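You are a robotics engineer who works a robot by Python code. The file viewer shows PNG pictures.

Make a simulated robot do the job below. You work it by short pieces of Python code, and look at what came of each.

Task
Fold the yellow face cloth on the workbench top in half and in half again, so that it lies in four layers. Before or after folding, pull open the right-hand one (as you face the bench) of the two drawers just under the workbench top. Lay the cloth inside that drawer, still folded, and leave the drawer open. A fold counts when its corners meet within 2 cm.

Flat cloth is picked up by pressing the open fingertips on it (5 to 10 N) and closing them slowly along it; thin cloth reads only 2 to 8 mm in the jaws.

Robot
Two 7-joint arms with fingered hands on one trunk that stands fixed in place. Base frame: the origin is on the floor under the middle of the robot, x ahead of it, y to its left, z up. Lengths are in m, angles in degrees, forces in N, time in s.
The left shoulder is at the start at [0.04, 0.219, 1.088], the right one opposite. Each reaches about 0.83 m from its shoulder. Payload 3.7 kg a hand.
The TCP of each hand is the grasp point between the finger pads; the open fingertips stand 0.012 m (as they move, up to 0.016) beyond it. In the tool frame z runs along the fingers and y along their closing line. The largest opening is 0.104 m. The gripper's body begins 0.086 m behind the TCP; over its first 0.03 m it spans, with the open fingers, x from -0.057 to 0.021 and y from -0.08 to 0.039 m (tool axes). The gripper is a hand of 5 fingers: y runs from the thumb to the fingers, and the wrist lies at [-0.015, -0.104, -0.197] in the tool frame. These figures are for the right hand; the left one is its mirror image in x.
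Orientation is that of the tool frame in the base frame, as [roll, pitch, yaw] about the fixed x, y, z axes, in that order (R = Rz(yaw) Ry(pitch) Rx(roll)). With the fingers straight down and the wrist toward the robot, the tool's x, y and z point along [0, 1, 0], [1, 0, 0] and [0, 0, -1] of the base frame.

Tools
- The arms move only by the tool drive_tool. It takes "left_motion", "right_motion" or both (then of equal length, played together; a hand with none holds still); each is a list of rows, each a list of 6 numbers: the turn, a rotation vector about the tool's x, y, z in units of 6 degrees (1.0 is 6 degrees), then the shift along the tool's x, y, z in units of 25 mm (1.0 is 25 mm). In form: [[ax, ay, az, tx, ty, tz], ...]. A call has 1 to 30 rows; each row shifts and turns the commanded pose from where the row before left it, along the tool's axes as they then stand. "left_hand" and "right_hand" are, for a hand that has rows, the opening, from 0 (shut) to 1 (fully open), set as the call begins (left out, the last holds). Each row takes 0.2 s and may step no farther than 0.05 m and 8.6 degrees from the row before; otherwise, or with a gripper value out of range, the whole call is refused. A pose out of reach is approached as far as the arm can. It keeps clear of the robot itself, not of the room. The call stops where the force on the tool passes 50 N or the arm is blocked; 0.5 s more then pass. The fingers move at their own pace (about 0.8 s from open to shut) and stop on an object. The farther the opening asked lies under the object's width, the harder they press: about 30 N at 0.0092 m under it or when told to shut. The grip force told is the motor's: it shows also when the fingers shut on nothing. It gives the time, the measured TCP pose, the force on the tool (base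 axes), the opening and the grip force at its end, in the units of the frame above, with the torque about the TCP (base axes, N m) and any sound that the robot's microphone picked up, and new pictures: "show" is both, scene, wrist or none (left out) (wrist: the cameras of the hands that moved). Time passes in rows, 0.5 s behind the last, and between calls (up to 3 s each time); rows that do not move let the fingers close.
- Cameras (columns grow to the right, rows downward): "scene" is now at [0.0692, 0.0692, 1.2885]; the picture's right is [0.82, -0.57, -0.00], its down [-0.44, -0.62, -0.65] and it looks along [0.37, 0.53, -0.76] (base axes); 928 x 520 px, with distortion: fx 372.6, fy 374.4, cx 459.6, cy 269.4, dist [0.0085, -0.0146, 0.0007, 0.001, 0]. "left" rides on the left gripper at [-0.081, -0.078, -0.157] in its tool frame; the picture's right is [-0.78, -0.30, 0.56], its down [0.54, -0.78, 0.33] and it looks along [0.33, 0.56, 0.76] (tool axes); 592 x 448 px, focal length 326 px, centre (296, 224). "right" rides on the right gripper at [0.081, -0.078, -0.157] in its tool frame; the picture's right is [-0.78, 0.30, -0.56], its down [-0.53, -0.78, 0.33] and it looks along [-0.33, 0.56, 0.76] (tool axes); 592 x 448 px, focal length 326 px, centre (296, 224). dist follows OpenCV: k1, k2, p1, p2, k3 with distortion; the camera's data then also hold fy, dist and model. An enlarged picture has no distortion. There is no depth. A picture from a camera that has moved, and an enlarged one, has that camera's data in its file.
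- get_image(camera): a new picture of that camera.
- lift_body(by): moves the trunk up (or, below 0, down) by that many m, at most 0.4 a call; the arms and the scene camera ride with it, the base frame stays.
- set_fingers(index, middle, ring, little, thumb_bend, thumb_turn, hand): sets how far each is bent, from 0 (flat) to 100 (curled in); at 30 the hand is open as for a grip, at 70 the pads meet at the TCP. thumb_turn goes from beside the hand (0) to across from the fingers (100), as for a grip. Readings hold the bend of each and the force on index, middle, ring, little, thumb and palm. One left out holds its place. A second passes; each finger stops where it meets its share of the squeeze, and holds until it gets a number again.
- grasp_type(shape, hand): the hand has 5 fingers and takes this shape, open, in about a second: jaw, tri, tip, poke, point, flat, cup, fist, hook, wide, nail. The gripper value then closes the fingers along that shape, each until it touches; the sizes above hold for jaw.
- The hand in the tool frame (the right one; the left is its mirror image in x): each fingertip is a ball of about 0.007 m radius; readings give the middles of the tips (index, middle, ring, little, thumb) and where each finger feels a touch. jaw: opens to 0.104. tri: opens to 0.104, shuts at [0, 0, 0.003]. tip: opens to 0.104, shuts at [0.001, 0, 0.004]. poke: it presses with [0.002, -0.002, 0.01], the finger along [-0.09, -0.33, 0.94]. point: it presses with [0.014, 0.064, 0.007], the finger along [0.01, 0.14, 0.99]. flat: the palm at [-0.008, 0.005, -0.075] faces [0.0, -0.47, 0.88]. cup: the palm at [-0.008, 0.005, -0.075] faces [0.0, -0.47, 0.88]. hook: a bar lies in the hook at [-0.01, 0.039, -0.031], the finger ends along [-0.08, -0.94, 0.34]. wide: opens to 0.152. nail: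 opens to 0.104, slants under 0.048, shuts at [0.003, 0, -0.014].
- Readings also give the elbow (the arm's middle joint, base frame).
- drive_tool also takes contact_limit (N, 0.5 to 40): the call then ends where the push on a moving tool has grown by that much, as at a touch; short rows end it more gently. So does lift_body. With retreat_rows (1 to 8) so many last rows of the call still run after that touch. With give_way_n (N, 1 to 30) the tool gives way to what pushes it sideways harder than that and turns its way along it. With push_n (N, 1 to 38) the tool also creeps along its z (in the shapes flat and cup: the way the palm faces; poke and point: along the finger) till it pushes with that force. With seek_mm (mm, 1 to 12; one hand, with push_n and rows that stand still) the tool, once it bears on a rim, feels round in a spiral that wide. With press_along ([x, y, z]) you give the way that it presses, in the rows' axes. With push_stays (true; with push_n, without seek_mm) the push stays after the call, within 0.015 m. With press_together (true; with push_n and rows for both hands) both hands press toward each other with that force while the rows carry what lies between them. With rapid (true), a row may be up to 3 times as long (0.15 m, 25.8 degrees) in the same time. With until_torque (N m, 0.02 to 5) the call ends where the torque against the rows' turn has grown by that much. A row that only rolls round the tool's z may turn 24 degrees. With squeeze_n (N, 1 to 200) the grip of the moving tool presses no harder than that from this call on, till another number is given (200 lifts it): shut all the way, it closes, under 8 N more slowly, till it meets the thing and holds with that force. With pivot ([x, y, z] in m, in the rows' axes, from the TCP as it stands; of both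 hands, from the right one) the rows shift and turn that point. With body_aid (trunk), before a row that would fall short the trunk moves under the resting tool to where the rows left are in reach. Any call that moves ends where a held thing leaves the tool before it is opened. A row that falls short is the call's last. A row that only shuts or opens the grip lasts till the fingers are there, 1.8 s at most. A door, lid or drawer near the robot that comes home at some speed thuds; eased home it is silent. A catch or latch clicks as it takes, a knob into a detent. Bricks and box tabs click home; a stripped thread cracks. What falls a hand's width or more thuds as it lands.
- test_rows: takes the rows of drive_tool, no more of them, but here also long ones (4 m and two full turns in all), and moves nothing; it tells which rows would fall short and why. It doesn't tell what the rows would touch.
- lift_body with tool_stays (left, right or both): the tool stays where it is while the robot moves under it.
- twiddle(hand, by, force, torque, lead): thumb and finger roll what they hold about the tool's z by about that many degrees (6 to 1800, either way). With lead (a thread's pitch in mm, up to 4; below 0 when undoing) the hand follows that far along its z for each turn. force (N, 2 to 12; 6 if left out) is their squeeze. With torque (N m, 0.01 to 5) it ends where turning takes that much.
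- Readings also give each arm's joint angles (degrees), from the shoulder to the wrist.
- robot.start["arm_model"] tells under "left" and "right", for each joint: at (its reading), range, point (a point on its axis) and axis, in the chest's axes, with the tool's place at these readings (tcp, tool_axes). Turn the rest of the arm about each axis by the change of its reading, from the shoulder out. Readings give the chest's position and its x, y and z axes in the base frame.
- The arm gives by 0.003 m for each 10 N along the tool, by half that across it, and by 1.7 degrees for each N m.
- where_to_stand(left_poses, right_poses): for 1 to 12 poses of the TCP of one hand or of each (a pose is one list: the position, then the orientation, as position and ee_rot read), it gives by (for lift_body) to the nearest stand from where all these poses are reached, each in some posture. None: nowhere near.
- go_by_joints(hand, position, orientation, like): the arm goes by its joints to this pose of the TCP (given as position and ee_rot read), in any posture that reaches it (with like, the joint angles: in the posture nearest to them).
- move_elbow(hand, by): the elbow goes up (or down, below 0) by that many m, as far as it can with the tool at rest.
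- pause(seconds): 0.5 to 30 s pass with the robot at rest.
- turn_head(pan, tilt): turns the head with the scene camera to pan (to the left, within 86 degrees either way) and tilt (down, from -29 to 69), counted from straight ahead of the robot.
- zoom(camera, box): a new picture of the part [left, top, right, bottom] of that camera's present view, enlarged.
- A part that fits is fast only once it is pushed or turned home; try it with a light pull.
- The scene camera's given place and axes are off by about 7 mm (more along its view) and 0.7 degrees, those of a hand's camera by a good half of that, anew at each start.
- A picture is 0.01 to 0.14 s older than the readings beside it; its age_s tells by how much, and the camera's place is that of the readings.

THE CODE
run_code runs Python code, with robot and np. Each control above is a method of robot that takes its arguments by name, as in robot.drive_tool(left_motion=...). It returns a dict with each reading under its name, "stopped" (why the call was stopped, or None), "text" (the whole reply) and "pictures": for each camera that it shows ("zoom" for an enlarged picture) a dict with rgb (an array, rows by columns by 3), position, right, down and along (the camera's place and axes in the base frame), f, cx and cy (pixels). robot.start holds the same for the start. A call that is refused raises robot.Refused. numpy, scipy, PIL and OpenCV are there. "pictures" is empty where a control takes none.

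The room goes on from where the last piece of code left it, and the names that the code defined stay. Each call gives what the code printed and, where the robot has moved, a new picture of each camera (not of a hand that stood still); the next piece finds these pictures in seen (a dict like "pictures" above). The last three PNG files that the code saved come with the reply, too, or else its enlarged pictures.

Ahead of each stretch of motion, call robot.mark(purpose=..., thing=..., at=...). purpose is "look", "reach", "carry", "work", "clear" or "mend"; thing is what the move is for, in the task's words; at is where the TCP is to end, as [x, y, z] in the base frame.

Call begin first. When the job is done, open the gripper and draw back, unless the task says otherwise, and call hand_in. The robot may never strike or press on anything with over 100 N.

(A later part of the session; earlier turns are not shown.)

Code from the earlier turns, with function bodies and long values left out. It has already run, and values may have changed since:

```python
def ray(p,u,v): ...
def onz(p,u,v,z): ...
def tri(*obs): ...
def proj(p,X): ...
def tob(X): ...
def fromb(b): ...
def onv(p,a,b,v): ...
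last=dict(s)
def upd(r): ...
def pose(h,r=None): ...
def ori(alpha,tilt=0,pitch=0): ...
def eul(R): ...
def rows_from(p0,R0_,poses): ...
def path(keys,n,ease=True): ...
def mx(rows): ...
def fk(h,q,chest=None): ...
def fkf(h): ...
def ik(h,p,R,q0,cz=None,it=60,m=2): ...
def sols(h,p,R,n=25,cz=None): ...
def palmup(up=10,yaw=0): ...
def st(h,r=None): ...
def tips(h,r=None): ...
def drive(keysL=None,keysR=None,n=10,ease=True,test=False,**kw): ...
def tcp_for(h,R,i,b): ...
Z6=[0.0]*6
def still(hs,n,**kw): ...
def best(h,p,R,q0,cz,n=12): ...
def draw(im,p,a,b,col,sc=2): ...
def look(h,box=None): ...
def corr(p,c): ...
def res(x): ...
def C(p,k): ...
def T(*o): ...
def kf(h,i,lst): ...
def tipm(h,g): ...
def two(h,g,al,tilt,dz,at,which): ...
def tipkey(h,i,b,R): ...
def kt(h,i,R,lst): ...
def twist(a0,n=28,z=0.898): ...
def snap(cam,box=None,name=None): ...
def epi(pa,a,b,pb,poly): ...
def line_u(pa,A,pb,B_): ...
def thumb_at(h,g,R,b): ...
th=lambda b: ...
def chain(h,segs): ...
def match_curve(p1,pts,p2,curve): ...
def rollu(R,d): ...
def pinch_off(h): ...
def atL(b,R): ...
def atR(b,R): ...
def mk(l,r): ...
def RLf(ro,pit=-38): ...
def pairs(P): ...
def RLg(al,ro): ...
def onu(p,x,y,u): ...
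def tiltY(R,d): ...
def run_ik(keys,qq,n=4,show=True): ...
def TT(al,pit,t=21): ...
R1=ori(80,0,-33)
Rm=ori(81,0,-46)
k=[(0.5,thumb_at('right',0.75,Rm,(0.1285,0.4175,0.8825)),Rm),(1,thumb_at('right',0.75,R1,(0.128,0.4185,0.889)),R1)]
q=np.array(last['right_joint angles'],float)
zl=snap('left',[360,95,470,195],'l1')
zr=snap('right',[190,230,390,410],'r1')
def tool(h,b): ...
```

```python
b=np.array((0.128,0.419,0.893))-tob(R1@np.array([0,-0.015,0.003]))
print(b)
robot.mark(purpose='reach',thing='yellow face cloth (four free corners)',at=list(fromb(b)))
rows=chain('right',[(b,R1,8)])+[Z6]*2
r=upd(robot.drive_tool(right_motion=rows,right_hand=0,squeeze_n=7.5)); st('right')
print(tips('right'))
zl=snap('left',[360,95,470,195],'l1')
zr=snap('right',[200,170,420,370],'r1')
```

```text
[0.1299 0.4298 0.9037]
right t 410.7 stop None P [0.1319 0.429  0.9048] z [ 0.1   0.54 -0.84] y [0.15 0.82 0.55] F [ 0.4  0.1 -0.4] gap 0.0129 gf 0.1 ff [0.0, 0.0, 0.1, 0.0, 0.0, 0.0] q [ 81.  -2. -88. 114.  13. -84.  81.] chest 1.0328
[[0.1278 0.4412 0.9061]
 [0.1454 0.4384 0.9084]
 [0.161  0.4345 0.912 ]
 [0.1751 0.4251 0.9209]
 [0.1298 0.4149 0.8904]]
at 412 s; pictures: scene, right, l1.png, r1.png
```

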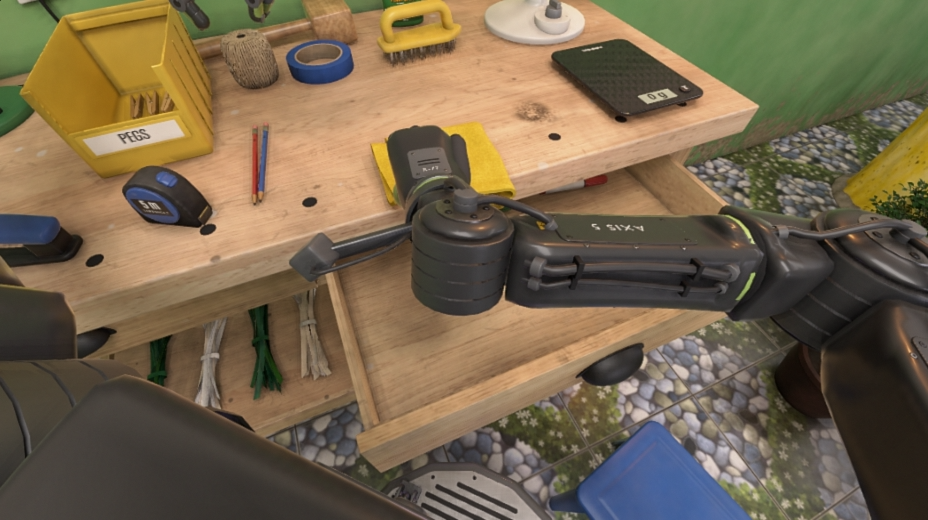

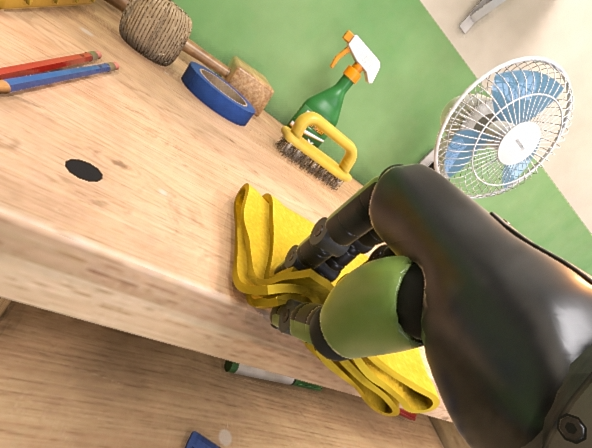

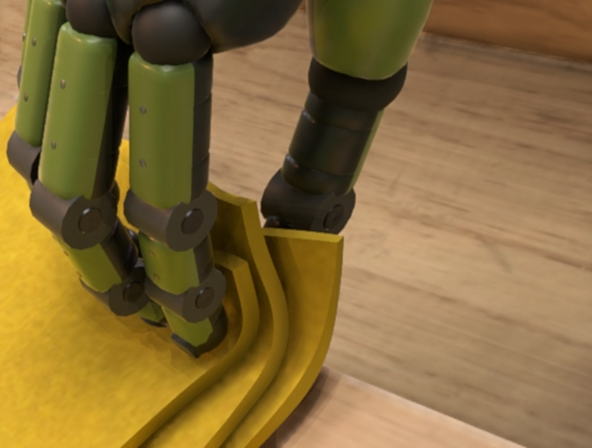

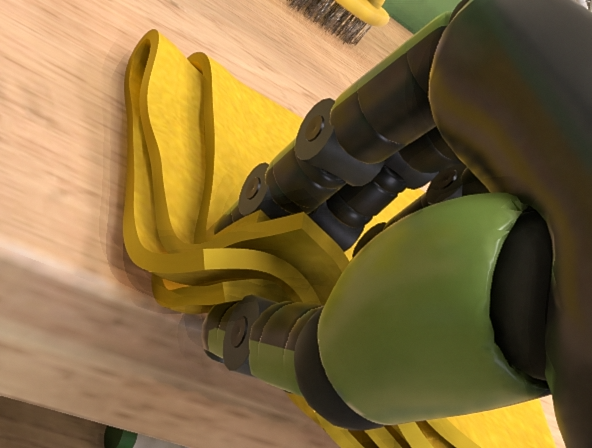

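```python
r=still(['right'],2)
print(tips('right'),last['right_fingertips'])
zl=snap('left',[375,115,455,185],'l1')
zr=snap('right',[220,220,370,350],'r1')
```

```text
right t 412.5 stop None P [0.1319 0.429  0.9051] z [ 0.1   0.54 -0.84] y [0.15 0.83 0.55] F [-0.1 -0.4  0.7] gap 0.0 gf 7.4 ff [0.1, 0.0, 0.0, 0.0, 0.1, 0.1] q [ 81.  -2. -88. 114.  13. -84.  81.] chest 1.0328
[[0.1261 0.4377 0.9036]
 [0.1438 0.4351 0.9047]
 [0.1598 0.4245 0.9041]
 [0.1728 0.4166 0.9158]
 [0.1296 0.4194 0.8939]] [[0.0072, 0.0055, 0.0054], [-0.0107, 0.0065, 0.0048], [-0.0283, -0.0002, 0.0012], [-0.0425, 0.0016, -0.0116], [0.0006, -0.0144, 0.004]]
at 413 s; pictures: scene, l1.png, r1.png
```

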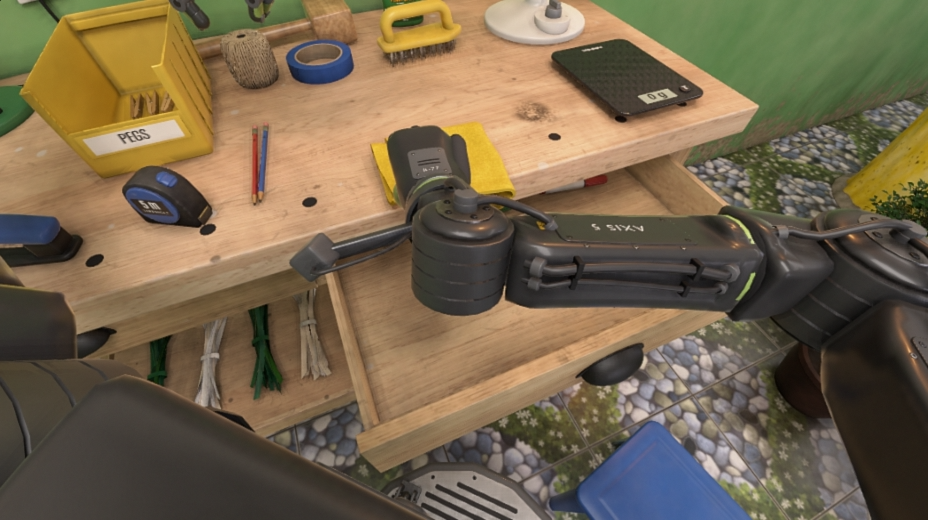

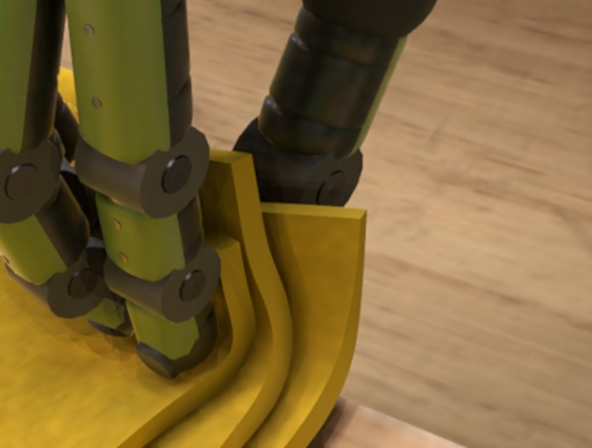

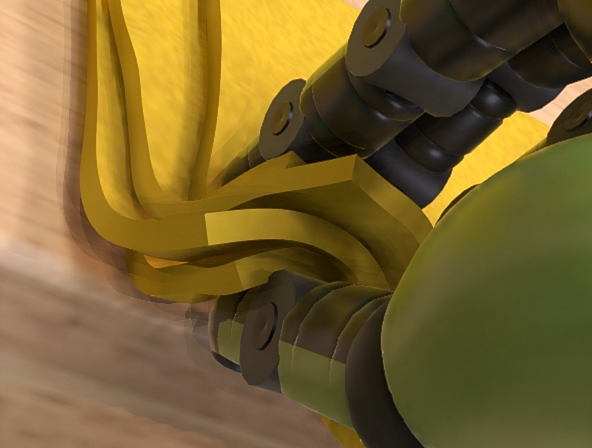

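```python
Q={}
for k_,a,b in (('Bb',(230,243),(297,160)),('Tb',(241,157),(354,168)),('Ta',(363,213),(207,228))):
    X,e=T((zl,*a),(zr,*b));Q[k_]=X;print(k_,X,e,tool('right',X))
for vv in (0.405,0.41,0.415): X=onv(zr,238,275,vv);print(X,tool('right',X),proj(zl,fromb(X)))
```

```text
Bb [0.1163 0.4255 0.9162] [0.0008, 0.0008] [ 0.0147  0.0009 -0.0127]
Tb [0.1173 0.4149 0.9257] [0.0014, 0.0014] [ 0.0119 -0.0025 -0.0263]
Ta [0.102  0.4098 0.9098] [0.0011, 0.0011] [ 0.026  -0.0176 -0.0172]
[0.1067 0.405  0.9077] [ 0.0206 -0.0221 -0.0175] [367.3234 195.4673]
[0.1107 0.41   0.9038] [ 0.0176 -0.0195 -0.0112] [338.4085 225.687 ]
[0.1146 0.415  0.8999] [ 0.0146 -0.0169 -0.0049] [310.3709 254.9898]
at 413 s; pictures: none, as the robot has not moved
```

```python
print([ (j['range']) for j in robot.start['arm_model']['right']['joints']] if 'joints' in robot.start['arm_model']['right'] else robot.start['arm_model']['right'])
q=np.array(last['right_joint angles'],float)
p0,Q0=pose('right')
for al,pit,t,ro in ((0,45,21,0),(10,53,21,0),(0,53,21,0),(10,53,30,0),(15,55,35,0)):
    RL=TT(al,pit,t)
    print('---',al,pit,t,'z',tob(RL[:,2]).round(2),'y',tob(RL[:,1]).round(2))
    keys=[(tob(p0),Q0),((0.16,0.425,0.99),TT(72,-35,10)),((0.18,0.435,1.085),TT(65,-20)),((0.14,0.33,1.07),TT(45,0)),((0.09,0.32,0.96),TT(25,20)),((0.06,0.32,0.90),TT(al,45,t)),((0.165,0.32,0.84),RL),((0.225,0.32,0.755),RL),((0.28,0.32,0.775),RL)]
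    run_ik(keys,q)
```

```text
{'at': [100.99, 21.77, -64.27, 78.03, -117.02, 98.81, -131.36], 'range': [[-66.0, 170.0], [-23.0, 147.0], [-147.0, 147.0], [2.0, 144.0], [-164.0, 164.0], [-115.0, 115.0], [-172.0, 172.0]], 'point': [[0.0385, -0.152, 0.0004], [0.0385, -0.2205, 0.0004], [0.1252, -0.2559, 0.0173], [0.3325, -0.3216, 0.0666], [0.3894, -0.2629, 0.1165], [0.4747, -0.1154, 0.2195], [0.5079, -0.1153, 0.1756]], 'axis': [[0.0, -1.0, -0.0013], [0.1919, 0.0013, -0.9814], [0.9114, -0.3712, 0.1778], [-0.3309, -0.4042, 0.8527], [0.4283, 0.7408, 0.5174], [-0.5987, 0.6615, -0.4516], [0.6032, 0.0014, -0.7976]], 'slides': [False, False, False, False, False, False, False], 'tcp': [0.5795, -0.1, 0.0225], 'tool_axes': [[-0.0001, 1.0, 0.0017], [1.0, 0.0001, 0.0017], [0.0017, 0.0017, -1.0]]}
--- 0 45 21 z [-0.66  0.36 -0.66] y [ 0.71 -0.   -0.71]
   [0.16  0.425 0.99 ] 0.0 [ 85.   2. -76. 116.  22. -84.  81.] elb [0.4  0.1  1.01] wr [0.15 0.22 1.09]
   [0.18  0.435 1.085] 0.0 [ 94.  -0. -58. 100.  48. -86.  74.] elb [0.39 0.11 1.06] wr [0.19 0.25 1.22]
   [0.14 0.33 1.07] 0.0 [ 102.   -4.  -56.  108.   68. -113.  108.] elb [0.37 0.12 1.11] wr [0.13 0.2  1.25]
   [0.09 0.32 0.96] 0.0 [  92.  -10.  -66.  109.   73. -113.  141.] elb [0.35 0.14 1.05] wr [0.09 0.23 1.16]
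   [0.06 0.32 0.9 ] 0.0 [  76.   -8.  -67.  112.   71. -106.  170.] elb [0.35 0.13 0.96] wr [0.11 0.24 1.1 ]
   [0.165 0.32  0.84 ] 0.0 [ 69.  10. -68. 115.  67. -99. 154.] elb [0.42 0.06 0.92] wr [0.22 0.24 1.04]
   [0.225 0.32  0.755] 0.0 [ 61.  20. -72. 110.  60. -88. 141.] elb [ 0.44 -0.    0.89] wr [0.28 0.24 0.96]
   [0.28  0.32  0.775] 0.0 [ 63.  26. -69. 107.  66. -87. 133.] elb [ 0.45 -0.02  0.91] wr [0.33 0.24 0.98]
--- 10 53 21 z [-0.8   0.22 -0.56] y [ 0.59  0.1  -0.8 ]
   [0.16  0.425 0.99 ] 0.0 [ 85.   2. -76. 116.  22. -84.  81.] elb [0.4  0.1  1.01] wr [0.15 0.22 1.09]
   [0.18  0.435 1.085] 0.0 [ 94.  -0. -58. 100.  48. -86.  74.] elb [0.39 0.11 1.06] wr [0.19 0.25 1.22]
   [0.14 0.33 1.07] 0.0 [ 102.   -4.  -56.  108.   68. -113.  108.] elb [0.37 0.12 1.11] wr [0.13 0.2  1.25]
   [0.09 0.32 0.96] 0.0 [  92.  -10.  -66.  109.   73. -113.  141.] elb [0.35 0.14 1.05] wr [0.09 0.23 1.16]
   [0.06 0.32 0.9 ] 0.0 [  75.   -7.  -66.  110.   73. -104.  157.] elb [0.36 0.13 0.96] wr [0.13 0.25 1.1 ]
   [0.165 0.32  0.84 ] 0.0 [ 65.  13. -64. 110.  74. -95. 138.] elb [0.42 0.04 0.91] wr [0.26 0.25 1.03]
   [0.225 0.32  0.755] 0.0 [ 57.  21. -66. 103.  70. -86. 123.] elb [ 0.43 -0.01  0.87] wr [0.32 0.25 0.95]
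   [0.28  0.32  0.775] 0.0 [ 60.  25. -63.  99.  75. -87. 115.] elb [ 0.45 -0.02  0.89] wr [0.37 0.25 0.97]
--- 0 53 21 z [-0.75  0.36 -0.56] y [ 0.6  0.  -0.8]
   [0.16  0.425 0.99 ] 0.0 [ 85.   2. -76. 116.  22. -84.  81.] elb [0.4  0.1  1.01] wr [0.15 0.22 1.09]
   [0.18  0.435 1.085] 0.0 [ 94.  -0. -58. 100.  48. -86.  74.] elb [0.39 0.11 1.06] wr [0.19 0.25 1.22]
   [0.14 0.33 1.07] 0.0 [ 102.   -4.  -56.  108.   68. -113.  108.] elb [0.37 0.12 1.11] wr [0.13 0.2  1.25]
   [0.09 0.32 0.96] 0.0 [  92.  -10.  -66.  109.   73. -113.  141.] elb [0.35 0.14 1.05] wr [0.09 0.23 1.16]
   [0.06 0.32 0.9 ] 0.0 [  76.   -8.  -67.  112.   71. -106.  170.] elb [0.35 0.13 0.96] wr [0.11 0.24 1.1 ]
   [0.165 0.32  0.84 ] 0.0 [ 64.  13. -64. 114.  70. -95. 150.] elb [0.42 0.04 0.91] wr [0.24 0.24 1.03]
   [0.225 0.32  0.755] 0.0 [ 56.  22. -67. 108.  65. -85. 136.] elb [ 0.43 -0.02  0.87] wr [0.3  0.24 0.95]
   [0.28  0.32  0.775] 0.0 [ 59.  26. -64. 104.  71. -86. 128.] elb [ 0.45 -0.03  0.89] wr [0.36 0.24 0.97]
--- 10 53 30 z [-0.77  0.37 -0.52] y [ 0.59  0.1  -0.8 ]
   [0.16  0.425 0.99 ] 0.0 [ 85.   2. -76. 116.  22. -84.  81.] elb [0.4  0.1  1.01] wr [0.15 0.22 1.09]
   [0.18  0.435 1.085] 0.0 [ 94.  -0. -58. 100.  48. -86.  74.] elb [0.39 0.11 1.06] wr [0.19 0.25 1.22]
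   [0.14 0.33 1.07] 0.0 [ 102.   -4.  -56.  108.   68. -113.  108.] elb [0.37 0.12 1.11] wr [0.13 0.2  1.25]
   [0.09 0.32 0.96] 0.0 [  92.  -10.  -66.  109.   73. -113.  141.] elb [0.35 0.14 1.05] wr [0.09 0.23 1.16]
   [0.06 0.32 0.9 ] 0.0 [  74.   -5.  -68.  117.   66. -103.  166.] elb [0.36 0.12 0.95] wr [0.12 0.22 1.09]
   [0.165 0.32  0.84 ] 0.0 [ 63.  16. -65. 117.  68. -90. 146.] elb [0.43 0.02 0.9 ] wr [0.25 0.22 1.02]
   [0.225 0.32  0.755] 0.0 [ 55.  25. -67. 110.  64. -79. 132.] elb [ 0.44 -0.03  0.87] wr [0.31 0.22 0.94]
   [0.28  0.32  0.775] 0.0 [ 57.  29. -63. 106.  71. -80. 123.] elb [ 0.45 -0.05  0.89] wr [0.37 0.22 0.96]
--- 15 55 35 z [-0.8   0.38 -0.47] y [ 0.55  0.15 -0.82]
   [0.16  0.425 0.99 ] 0.0 [ 85.   2. -76. 116.  22. -84.  81.] elb [0.4  0.1  1.01] wr [0.15 0.22 1.09]
   [0.18  0.435 1.085] 0.0 [ 94.  -0. -58. 100.  48. -86.  74.] elb [0.39 0.11 1.06] wr [0.19 0.25 1.22]
   [0.14 0.33 1.07] 0.0 [ 102.   -4.  -56.  108.   68. -113.  108.] elb [0.37 0.12 1.11] wr [0.13 0.2  1.25]
   [0.09 0.32 0.96] 0.0 [  92.  -10.  -66.  109.   73. -113.  141.] elb [0.35 0.14 1.05] wr [0.09 0.23 1.16]
   [0.06 0.32 0.9 ] 0.0 [  73.   -4.  -68.  120.   63. -100.  165.] elb [0.37 0.12 0.95] wr [0.13 0.21 1.08]
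   [0.165 0.32  0.84 ] 0.0 [ 61.  18. -64. 117.  68. -86. 144.] elb [0.43 0.01 0.89] wr [0.26 0.22 1.01]
   [0.225 0.32  0.755] 0.0 [ 53.  26. -66. 110.  65. -76. 128.] elb [ 0.44 -0.05  0.86] wr [0.32 0.22 0.93]
   [0.28  0.32  0.775] 0.0 [ 56.  30. -62. 105.  72. -77. 120.] elb [ 0.45 -0.06  0.88] wr [0.38 0.22 0.95]
at 413 s; pictures: none, as the robot has not moved
```

```python
k=[(0.5,(0.155,0.437,0.985),TT(74,-33,10)),(1,(0.18,0.43,1.085),TT(66,-18,24))]
drive(keysR=k,n=16,test=True)
robot.mark(purpose='carry',thing='yellow face cloth',at=list(fromb(k[-1][1])))
drive(keysR=k,n=16)
pl=snap('left',None,'l0')
```

```text
every row is in reach
right fingertips at the last pose, as now bent (base frame): [[0.433, 0.188, 1.084], [0.441, 0.173, 1.077], [0.443, 0.156, 1.072], [0.449, 0.139, 1.079], [0.418, 0.175, 1.076]]
right t 416.1 stop None P [0.1795 0.431  1.0842] z [-0.26  0.42 -0.87] y [0.38 0.87 0.31] F [-0.4  0.1  0.4] gap 0.0 gf 8.0 ff [0.1, 0.1, 0.1, 0.0, 0.1, 0.1] q [ 96.   4. -60. 101.  54. -81.  76.] chest 1.0331
["right joints allow a turn about the tool's z of: [100.0, -140.0]"]
at 417 s; pictures: scene, right, l0.png
```

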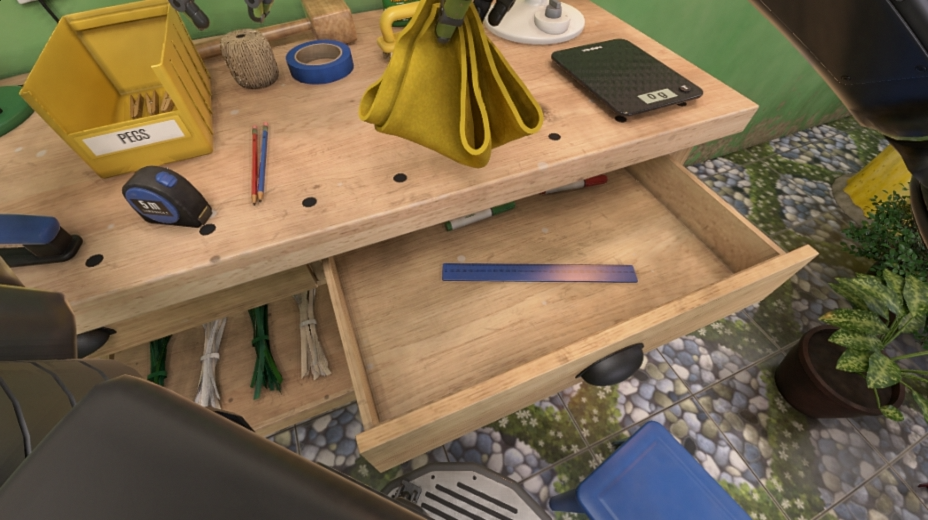

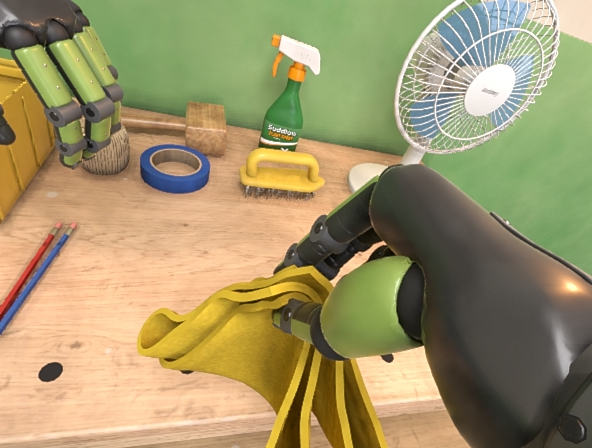

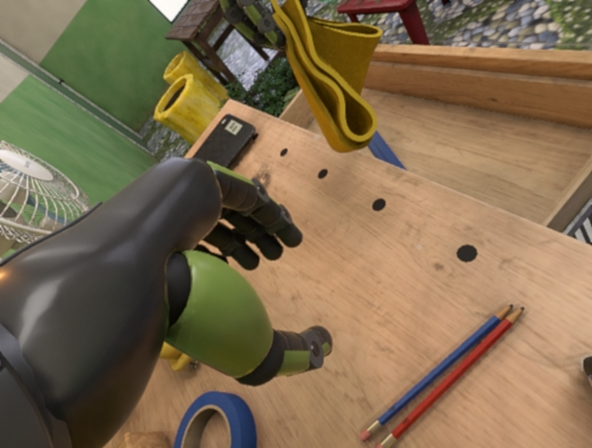

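```python
zs=snap('scene',[330,0,570,180],'s1')
zl=snap('left',[230,0,430,170],'l1')
zr=snap('right',[120,230,420,448],'r1')
```

```text
at 418 s; pictures: s1.png, l1.png, r1.png
```

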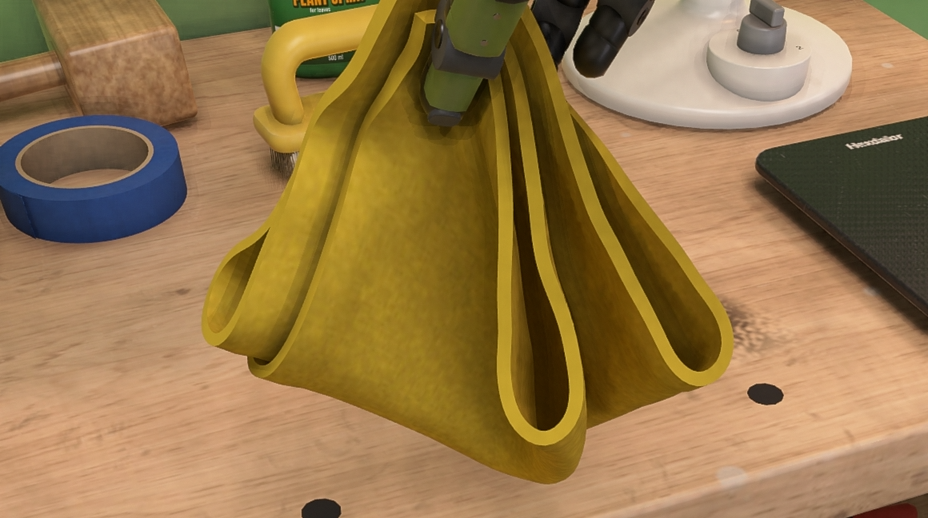

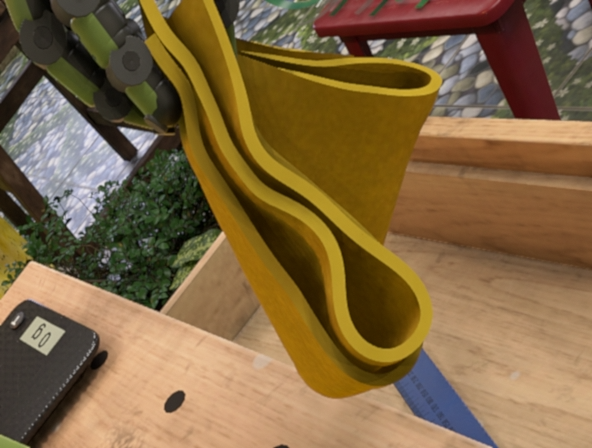

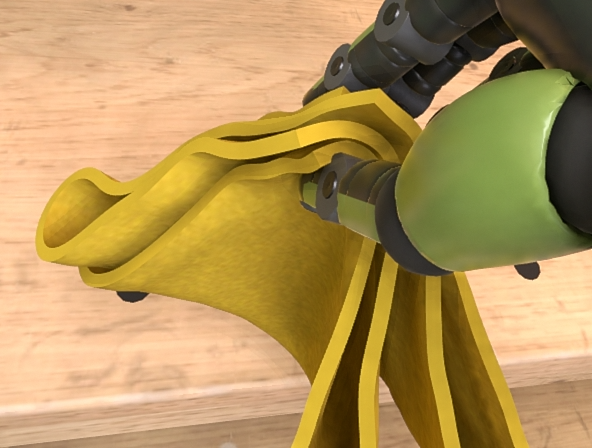

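```python
pp=tob(pose('right')[0]);print('pinch',pp)
W_=T((zs,215,337),(zl,405,352),(zr,44,252));print('left wing',W_)
A_=T((zs,545,440),(zl,436,82));print('tubeA',A_)
Ba_=T((zs,418,17),(zr,315,155));print('Ba',Ba_,tool('right',Ba_[0]))
print('outer fold end',T((zs,258,372),(zr,92,283)))
def rayat(p,x,y,d,c):
    o=tob(p['position']);X=onv(p,x,y,0.5);dd=(X-o)/np.linalg.norm(X-o)
    bq=dd@(o-c);cq=(o-c)@(o-c)-d*d;disc=bq*bq-cq
    return [o+dd*(-bq+s*np.sqrt(max(disc,0))) for s in (-1,1)]
print(np.linalg.norm(A_[0]-pp),np.linalg.norm(W_[0]-pp))
print('tubeB',rayat(zs,712,380,np.linalg.norm(A_[0]-pp),pp))
print('bottom',rayat(zs,560,480,0.17,pp))
```

```text
pinch [0.1795 0.431  1.0842]
left wing (array([0.0957, 0.4502, 0.993 ]), [0.0018, 0.0035, 0.0047])
tubeA (array([0.1739, 0.3433, 1.0012]), [0.0012, 0.0012])
Ba (array([0.1631, 0.4143, 1.0952]), [0.0009, 0.0009]) [ 0.0146 -0.0174 -0.0124]
outer fold end (array([0.1085, 0.4379, 0.9852]), [0.0026, 0.0026])
0.12082480235332069 0.1253550473627921
tubeB [array([0.229 , 0.3378, 1.0129]), array([0.229 , 0.3378, 1.0129])]
bottom [array([0.1417, 0.2684, 1.0521]), array([0.2191, 0.4167, 0.9195])]
at 418 s; pictures: none, as the robot has not moved
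```

```python
q=np.array(last['right_joint angles'],float)
p0,Q0=pose('right')
K1=[(0.3,(0.16,0.36,1.068),TT(53,-10,27)),(0.65,(0.128,0.337,0.972),TT(34,2,30)),(1,(0.118,0.338,0.895),TT(23,14,30))]
K2=[(0.33,(0.168,0.336,0.865),TT(20,27,30)),(0.66,(0.22,0.333,0.823),TT(16,42,30)),(1,(0.278,0.33,0.762),TT(12,53,30))]
run_ik([(tob(p0),Q0)]+[(b,R) for t,b,R in K1+K2],q)
RL=K2[-1][2];bL=np.array(K2[-1][1])
for nm,pt in (('little tip',(-0.043,0.0,-0.012)),('little tip open',(-0.043,0.03,-0.015)),('ring tip open',(-0.028,0.028,0)),('idx open',(0.006,0.026,0.004)),('little pip',(-0.05,0.04,-0.045)),('body1',(-0.057,0.039,-0.086)),('body2',(-0.057,0.039,-0.116)),('body3',(-0.057,-0.08,-0.116)),('cam',(0.081,-0.078,-0.157))):
    print(nm,(bL+tob(RL@np.array(pt))).round(3))
drive(keysR=K1,n=16,test=True)
```

```text
[0.16  0.36  1.068] 0.0 [ 97.   3. -58. 114.  57. -99.  99.] elb [0.41 0.1  1.08] wr [0.16 0.19 1.22]
   [0.128 0.337 0.972] 0.0 [  89.   -4.  -68.  120.   53. -113.  129.] elb [0.38 0.13 1.03] wr [0.11 0.19 1.14]
   [0.118 0.338 0.895] 0.0 [  78.   -6.  -74.  118.   50. -112.  142.] elb [0.37 0.13 0.98] wr [0.1  0.21 1.08]
   [0.168 0.336 0.865] 0.0 [  70.    6.  -68.  117.   54. -104.  137.] elb [0.41 0.08 0.93] wr [0.19 0.22 1.06]
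   [0.22  0.333 0.823] 0.0 [ 61.  17. -62. 112.  61. -94. 130.] elb [0.43 0.01 0.89] wr [0.28 0.23 1.01]
   [0.278 0.33  0.762] 0.0 [ 53.  25. -59. 102.  67. -83. 118.] elb [ 0.44 -0.04  0.86] wr [0.37 0.23 0.94]
little tip [0.278 0.286 0.755]
little tip open [0.298 0.289 0.733]
ring tip open [0.289 0.307 0.731]
idx open [0.291 0.34  0.741]
little pip [0.326 0.273 0.738]
body1 [0.356 0.252 0.759]
body2 [0.379 0.242 0.774]
body3 [0.309 0.227 0.869]
cam [0.372 0.341 0.93 ]
every row is in reach
right fingertips at the last pose, as now bent (base frame): [[0.33, 0.162, 0.892], [0.322, 0.148, 0.884], [0.309, 0.136, 0.88], [0.305, 0.117, 0.884], [0.308, 0.163, 0.894]]
at 418 s; pictures: scene
```

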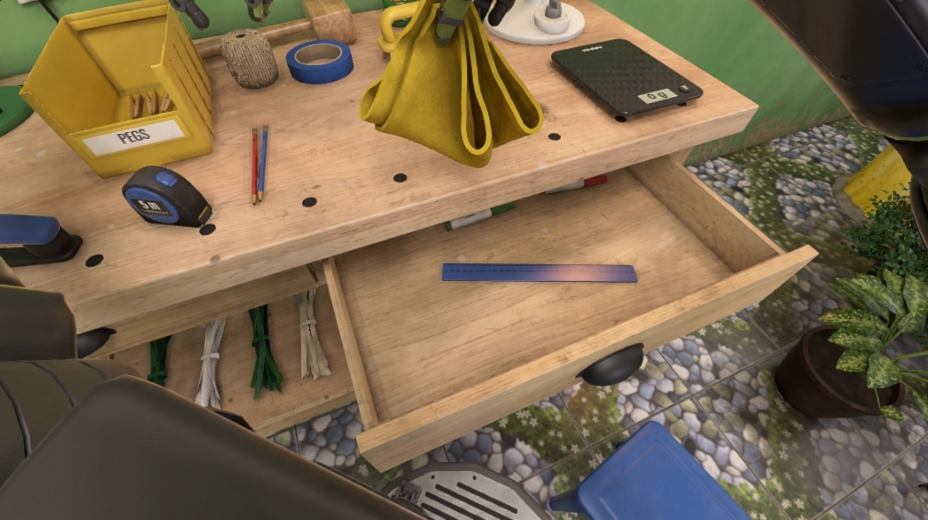

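```python
K1=[(0.3,(0.16,0.36,1.068),TT(53,-10,27)),(0.65,(0.128,0.337,0.975),TT(35,2,30)),(1,(0.12,0.338,0.90),TT(24,14,30))]
robot.mark(purpose='carry',thing='yellow face cloth',at=list(fromb(K1[-1][1])))
drive(keysR=K1,n=18)
pl=snap('left',None,'l0')
```

```text
right t 421.7 stop None P [0.1196 0.3384 0.8996] z [-0.4   0.37 -0.84] y [ 0.89  0.39 -0.24] F [-0.8 -0.5 -0.7] gap 0.0 gf 7.4 ff [0.1, 0.0, 0.0, 0.1, 0.0, 0.0] q [ 97.  -1. -85. 119.  64. -95. 153.] chest 1.0335
["right joints allow a turn about the tool's z of: [30.0, -360.0]"]
at 422 s; pictures: scene, right, l0.png
```

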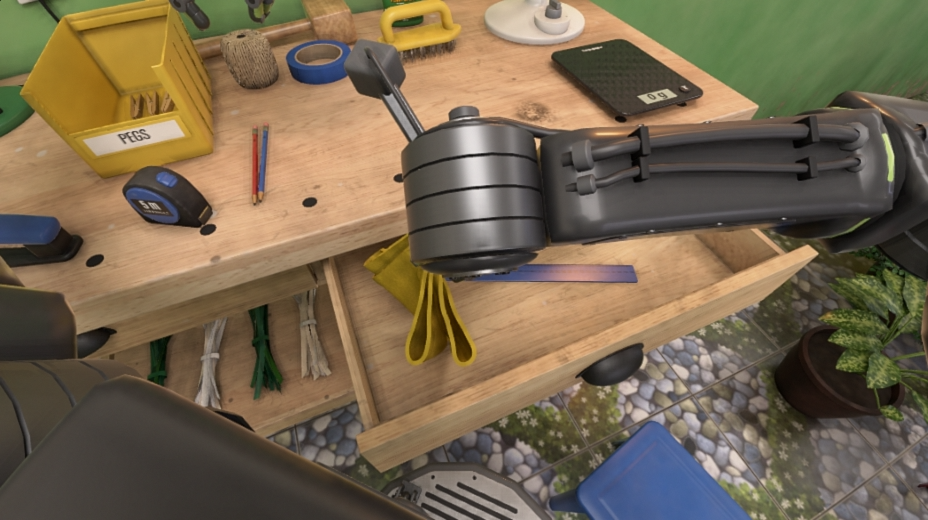

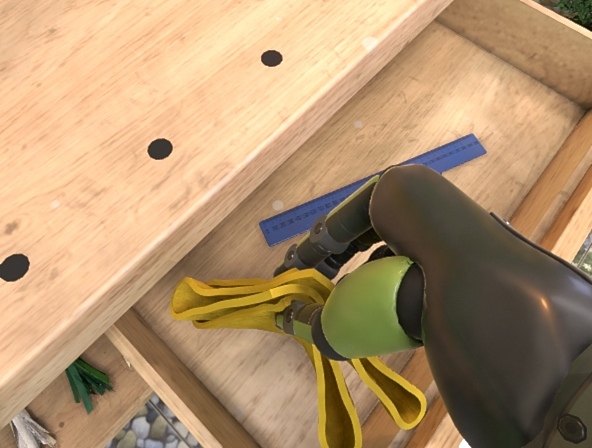

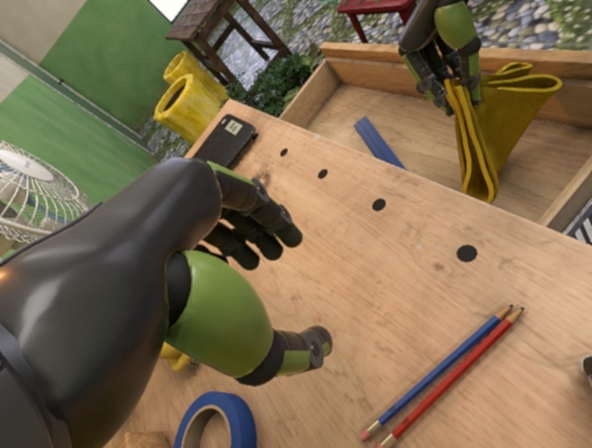

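```python
zs=snap('scene',[345,225,505,375],'s1')
zl=snap('left',[420,50,592,210],'l1')
pr=snap('right',None,'r0');ps=snap('scene');pl=snap('left')
pp=tob(pose('right')[0])
for nm,o in (('wing',((ps,368,266),(pr,175,305),(pl,491,198))),('A',((ps,415,362),(pl,560,83))),('B',((ps,466,362),(pr,414,424),(pl,530,66)))):
    X,e=T(*o);print(nm,X,(X-pp).round(3),e)
print(rayat(pl,497,172,0.17,pp))
```

```text
wing [0.0522 0.4036 0.8253] [-0.067  0.065 -0.074] [0.0028, 0.0045, 0.0027]
A [0.066  0.2489 0.8374] [-0.054 -0.09  -0.062] [0.0007, 0.0007]
B [0.1119 0.2277 0.8375] [-0.008 -0.111 -0.062] [0.0041, 0.0028, 0.0014]
[array([-0.0039,  0.4368,  0.9626]), array([0.1117, 0.322 , 0.7306])]
at 423 s; pictures: s1.png, l1.png, r0.png
```

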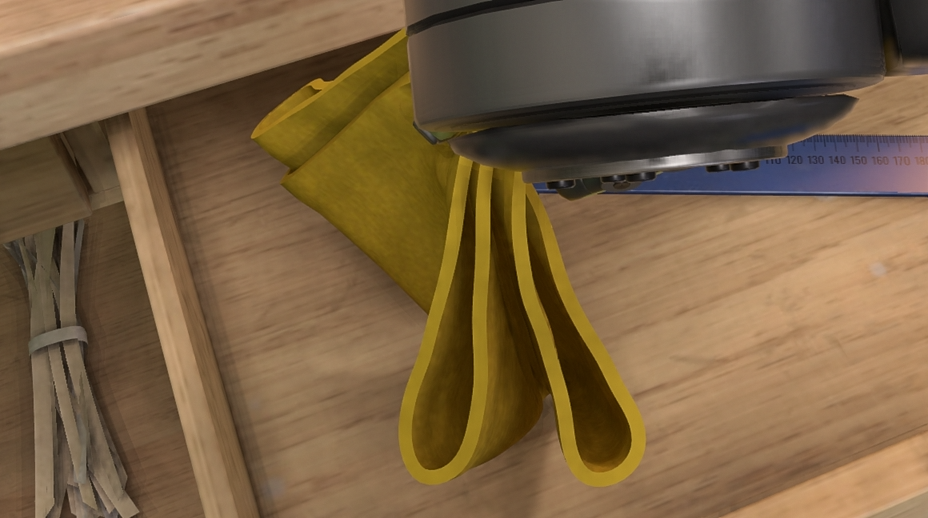

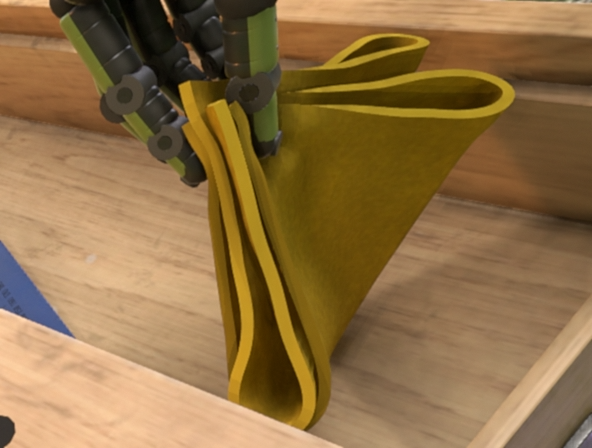

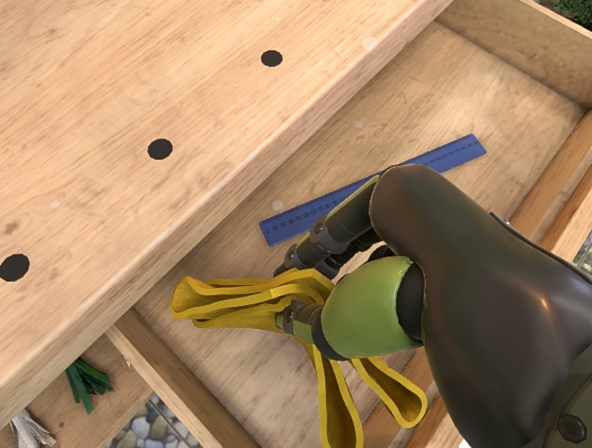

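```python
K2=[(0.3,(0.16,0.338,0.874),TT(21,24,30)),(0.65,(0.21,0.337,0.835),TT(17,38,30)),(1,(0.25,0.336,0.79),TT(13,48,30))]
drive(keysR=K2,n=14,test=True)
robot.mark(purpose='carry',thing='yellow face cloth',at=list(fromb((0.272,0.335,0.762))))
drive(keysR=K2,n=14)
print(tob(np.array(last['right_elbow'])))
pl=snap('left',None,'l0')
```

```text
every row is in reach
right fingertips at the last pose, as now bent (base frame): [[0.42, 0.067, 0.786], [0.407, 0.057, 0.779], [0.391, 0.047, 0.78], [0.385, 0.029, 0.781], [0.401, 0.068, 0.798]]
right t 426.2 stop None P [0.249  0.3343 0.7909] z [-0.74  0.35 -0.58] y [ 0.65  0.15 -0.74] F [ 0.6  0.4 -0.2] gap 0.0 gf 7.3 ff [0.0, 0.1, 0.1, 0.1, 0.0, 0.0] q [ 75.  27. -83. 108.  75. -70. 132.] chest 1.032
["right joints allow a turn about the tool's z of: [110.0, -360.0]"]
[ 0.4737 -0.0182  0.9581]
at 426 s; pictures: scene, right, l0.png
```

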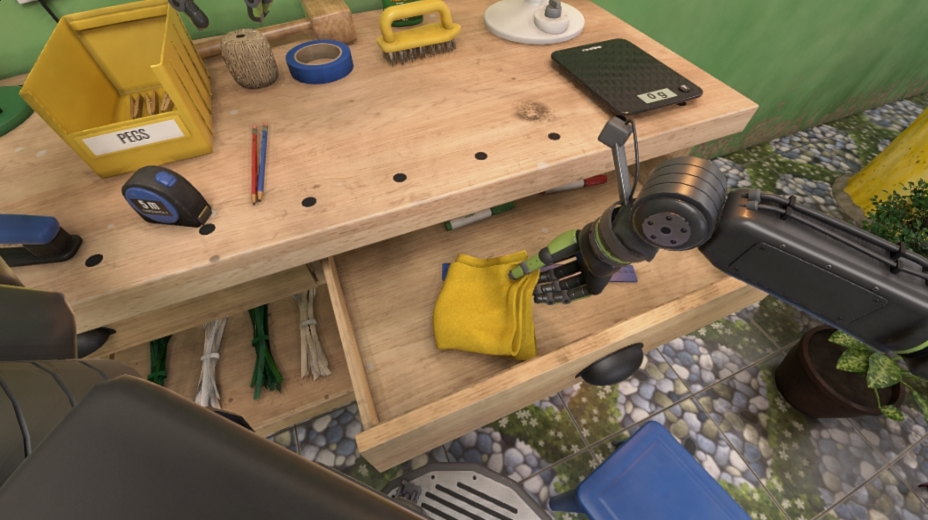

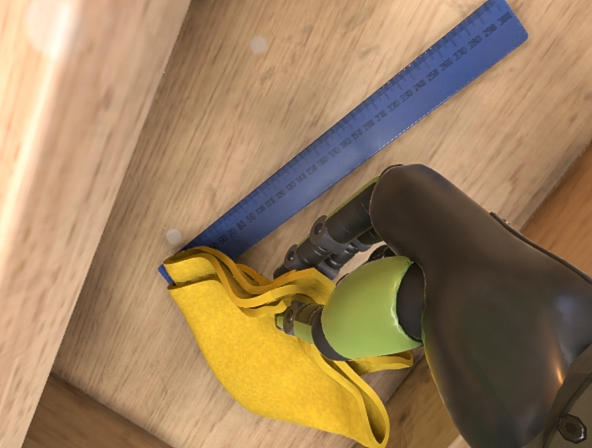

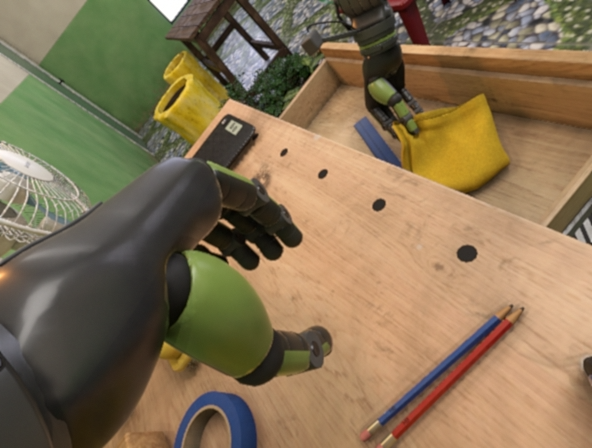

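```python
zs=snap('scene',[420,235,600,375],'s1')
zl=snap('left',[370,70,530,210],'l1')
zr=snap('right',[150,220,430,448],'r1')
```

```text
at 426 s; pictures: s1.png, l1.png, r1.png
```

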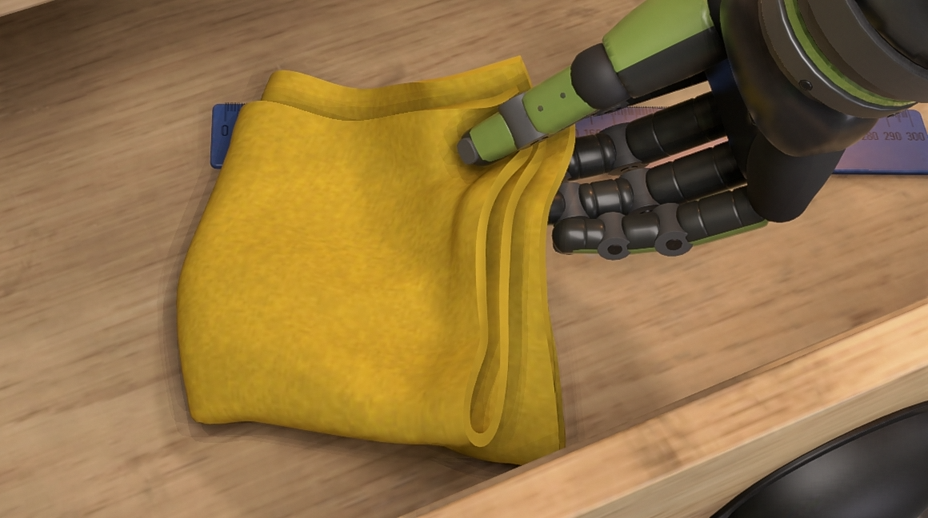

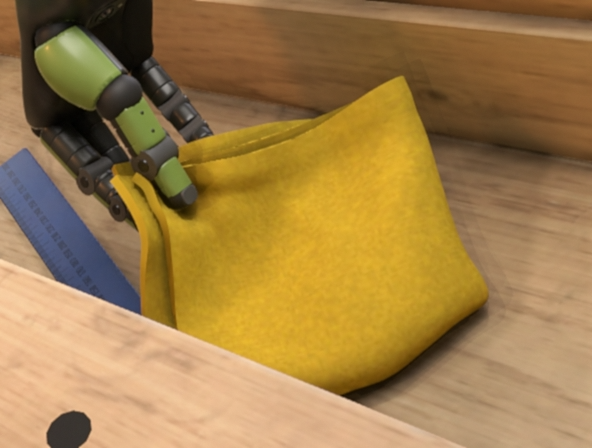

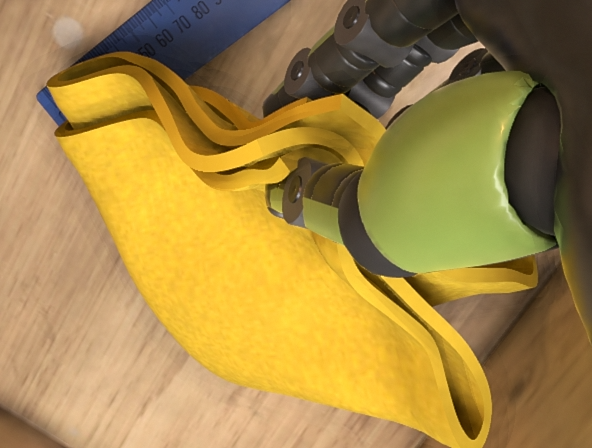

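```python
print('closed',T((zs,195,420),(zl,487,300)))
print('A',T((zs,481,445),(zl,403,77),(zr,478,446)))
print('wing in',T((zs,275,72),(zr,50,83)))
print('wing out',T((zs,248,103),(zr,57,130)))
for z in (0.73,0.74,0.75):print('B',tob(onz(zr,535,285,z)),proj(zs,onz(zr,535,285,z)),proj(zl,onz(zr,535,285,z)))
print('Ta',T((zs,521,58),(zr,274,140)))
print(tips('right'))
```

```text
closed (array([0.1072, 0.3018, 0.7263]), [0.0008, 0.0008])
A (array([0.1809, 0.2353, 0.7821]), [0.0042, 0.0016, 0.0039])
wing in (array([0.1934, 0.4289, 0.748 ]), [0.0007, 0.0007])
wing out (array([0.1767, 0.4189, 0.7471]), [0.0009, 0.0009])
B [0.2129 0.2284 0.73  ] [538.9732 486.1306] [370.9246 128.7887]
B [0.2177 0.2337 0.74  ] [548.1081 457.583 ] [352.0293 122.3576]
B [0.2226 0.2389 0.75  ] [557.3956 428.5586] [332.9258 115.8557]
Ta (array([0.2555, 0.3464, 0.8208]), [0.0001, 0.0001])
[[0.2498 0.3429 0.7874]
 [0.2479 0.3271 0.7797]
 [0.2432 0.3085 0.7808]
 [0.2514 0.2912 0.7821]
 [0.2354 0.3294 0.7981]]
at 426 s; pictures: none, as the robot has not moved
```

```python
RL=TT(12,53,28)
K3=[(1,(0.274,0.338,0.757),RL)]
robot.mark(purpose='carry',thing='yellow face cloth',at=list(fromb(K3[-1][1])))
drive(keysR=K3,n=7,contact_limit=6)
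print(tips('right'))
zs=snap('scene',[420,235,600,375],'s1')
zl=snap('left',[370,70,530,210],'l1')
zr=snap('right',[150,220,430,448],'r1')
```

```text
right t 428.6 stop None P [0.275  0.3392 0.7571] z [-0.79  0.31 -0.53] y [ 0.59  0.13 -0.8 ] F [-0.1  0.1 -0.3] gap 0.0 gf 7.4 ff [0.1, 0.0, 0.0, 0.1, 0.1, 0.0] q [ 71.  28. -82.  99.  80. -67. 122.] chest 1.032
["right joints allow a turn about the tool's z of: [110.0, -60.0]"]
[[0.2754 0.3476 0.7532]
 [0.2731 0.3314 0.7463]
 [0.2688 0.3129 0.7486]
 [0.2774 0.2958 0.75  ]
 [0.2621 0.3345 0.7656]]
at 429 s; pictures: scene, right, s1.png, l1.png, r1.png
```

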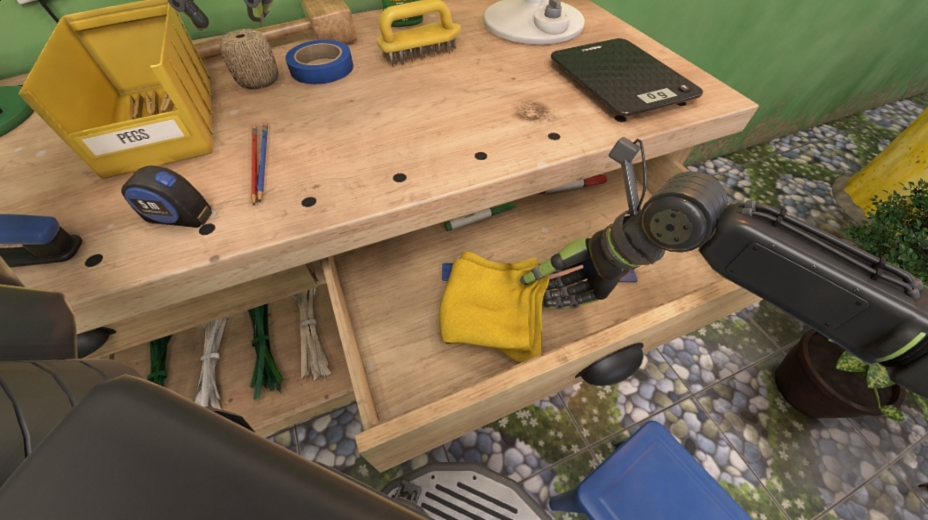

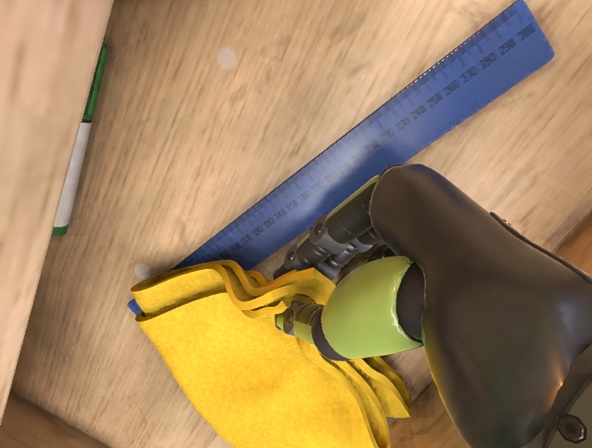

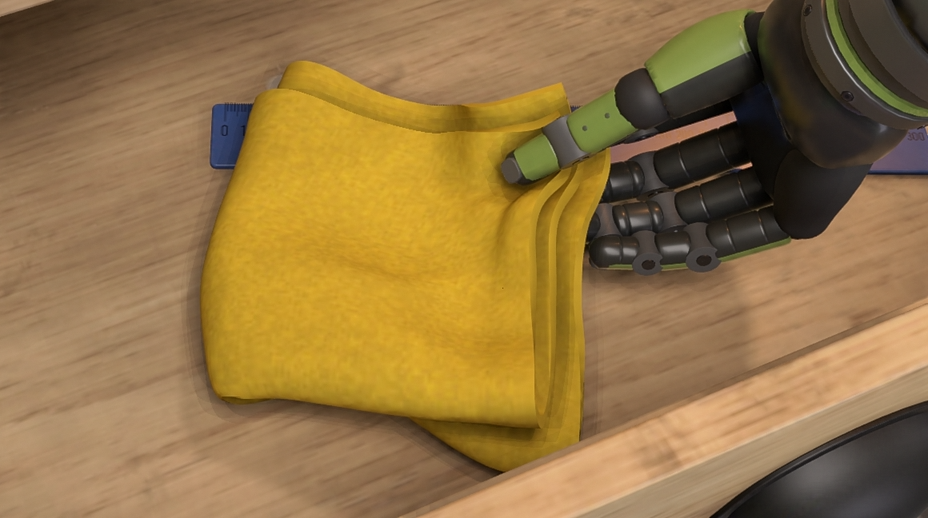

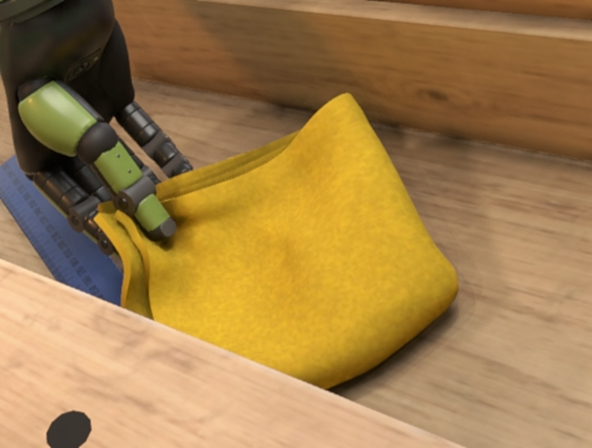

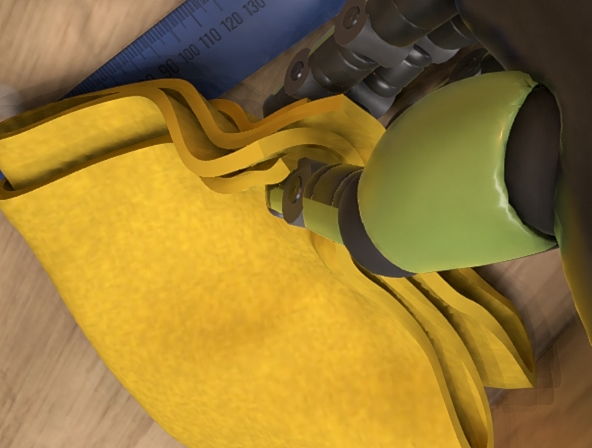

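```python
pr=snap('right',[296,300,592,448],'r2')
print('closed',T((zs,220,398),(zl,457,290)))
print('A',T((zs,540,428),(zl,351,95)))
XA=T((zs,540,428),(zl,351,95))[0]
print(proj(zr,fromb(XA)))
for z in (0.725,0.73,0.74,0.75):print('B',tob(onz(zr,533,386,z)),proj(zs,onz(zr,533,386,z)),proj(zl,onz(zr,533,386,z)))
print('wing in',T((zs,297,62),(seen['right'] if False else snap('right'),131,288)))
```

```text
closed (array([0.1186, 0.3041, 0.7318]), [0.0006, 0.0006])
A (array([0.2108, 0.2361, 0.7652]), [0.0007, 0.0007])
[504.7459 460.4168]
B [0.2084 0.2164 0.725 ] [542.2118 525.9434] [394.9166 118.3259]
B [0.2123 0.22   0.73  ] [549.0518 507.5194] [381.6302 116.2339]
B [0.2203 0.2274 0.74  ] [562.8251 470.4193] [355.0048 112.0414]
B [0.2282 0.2347 0.75  ] [576.7247 432.9794] [328.309  107.8379]
wing in (array([0.205 , 0.4317, 0.7461]), [0.0007, 0.0007])
at 429 s; pictures: r2.png
```

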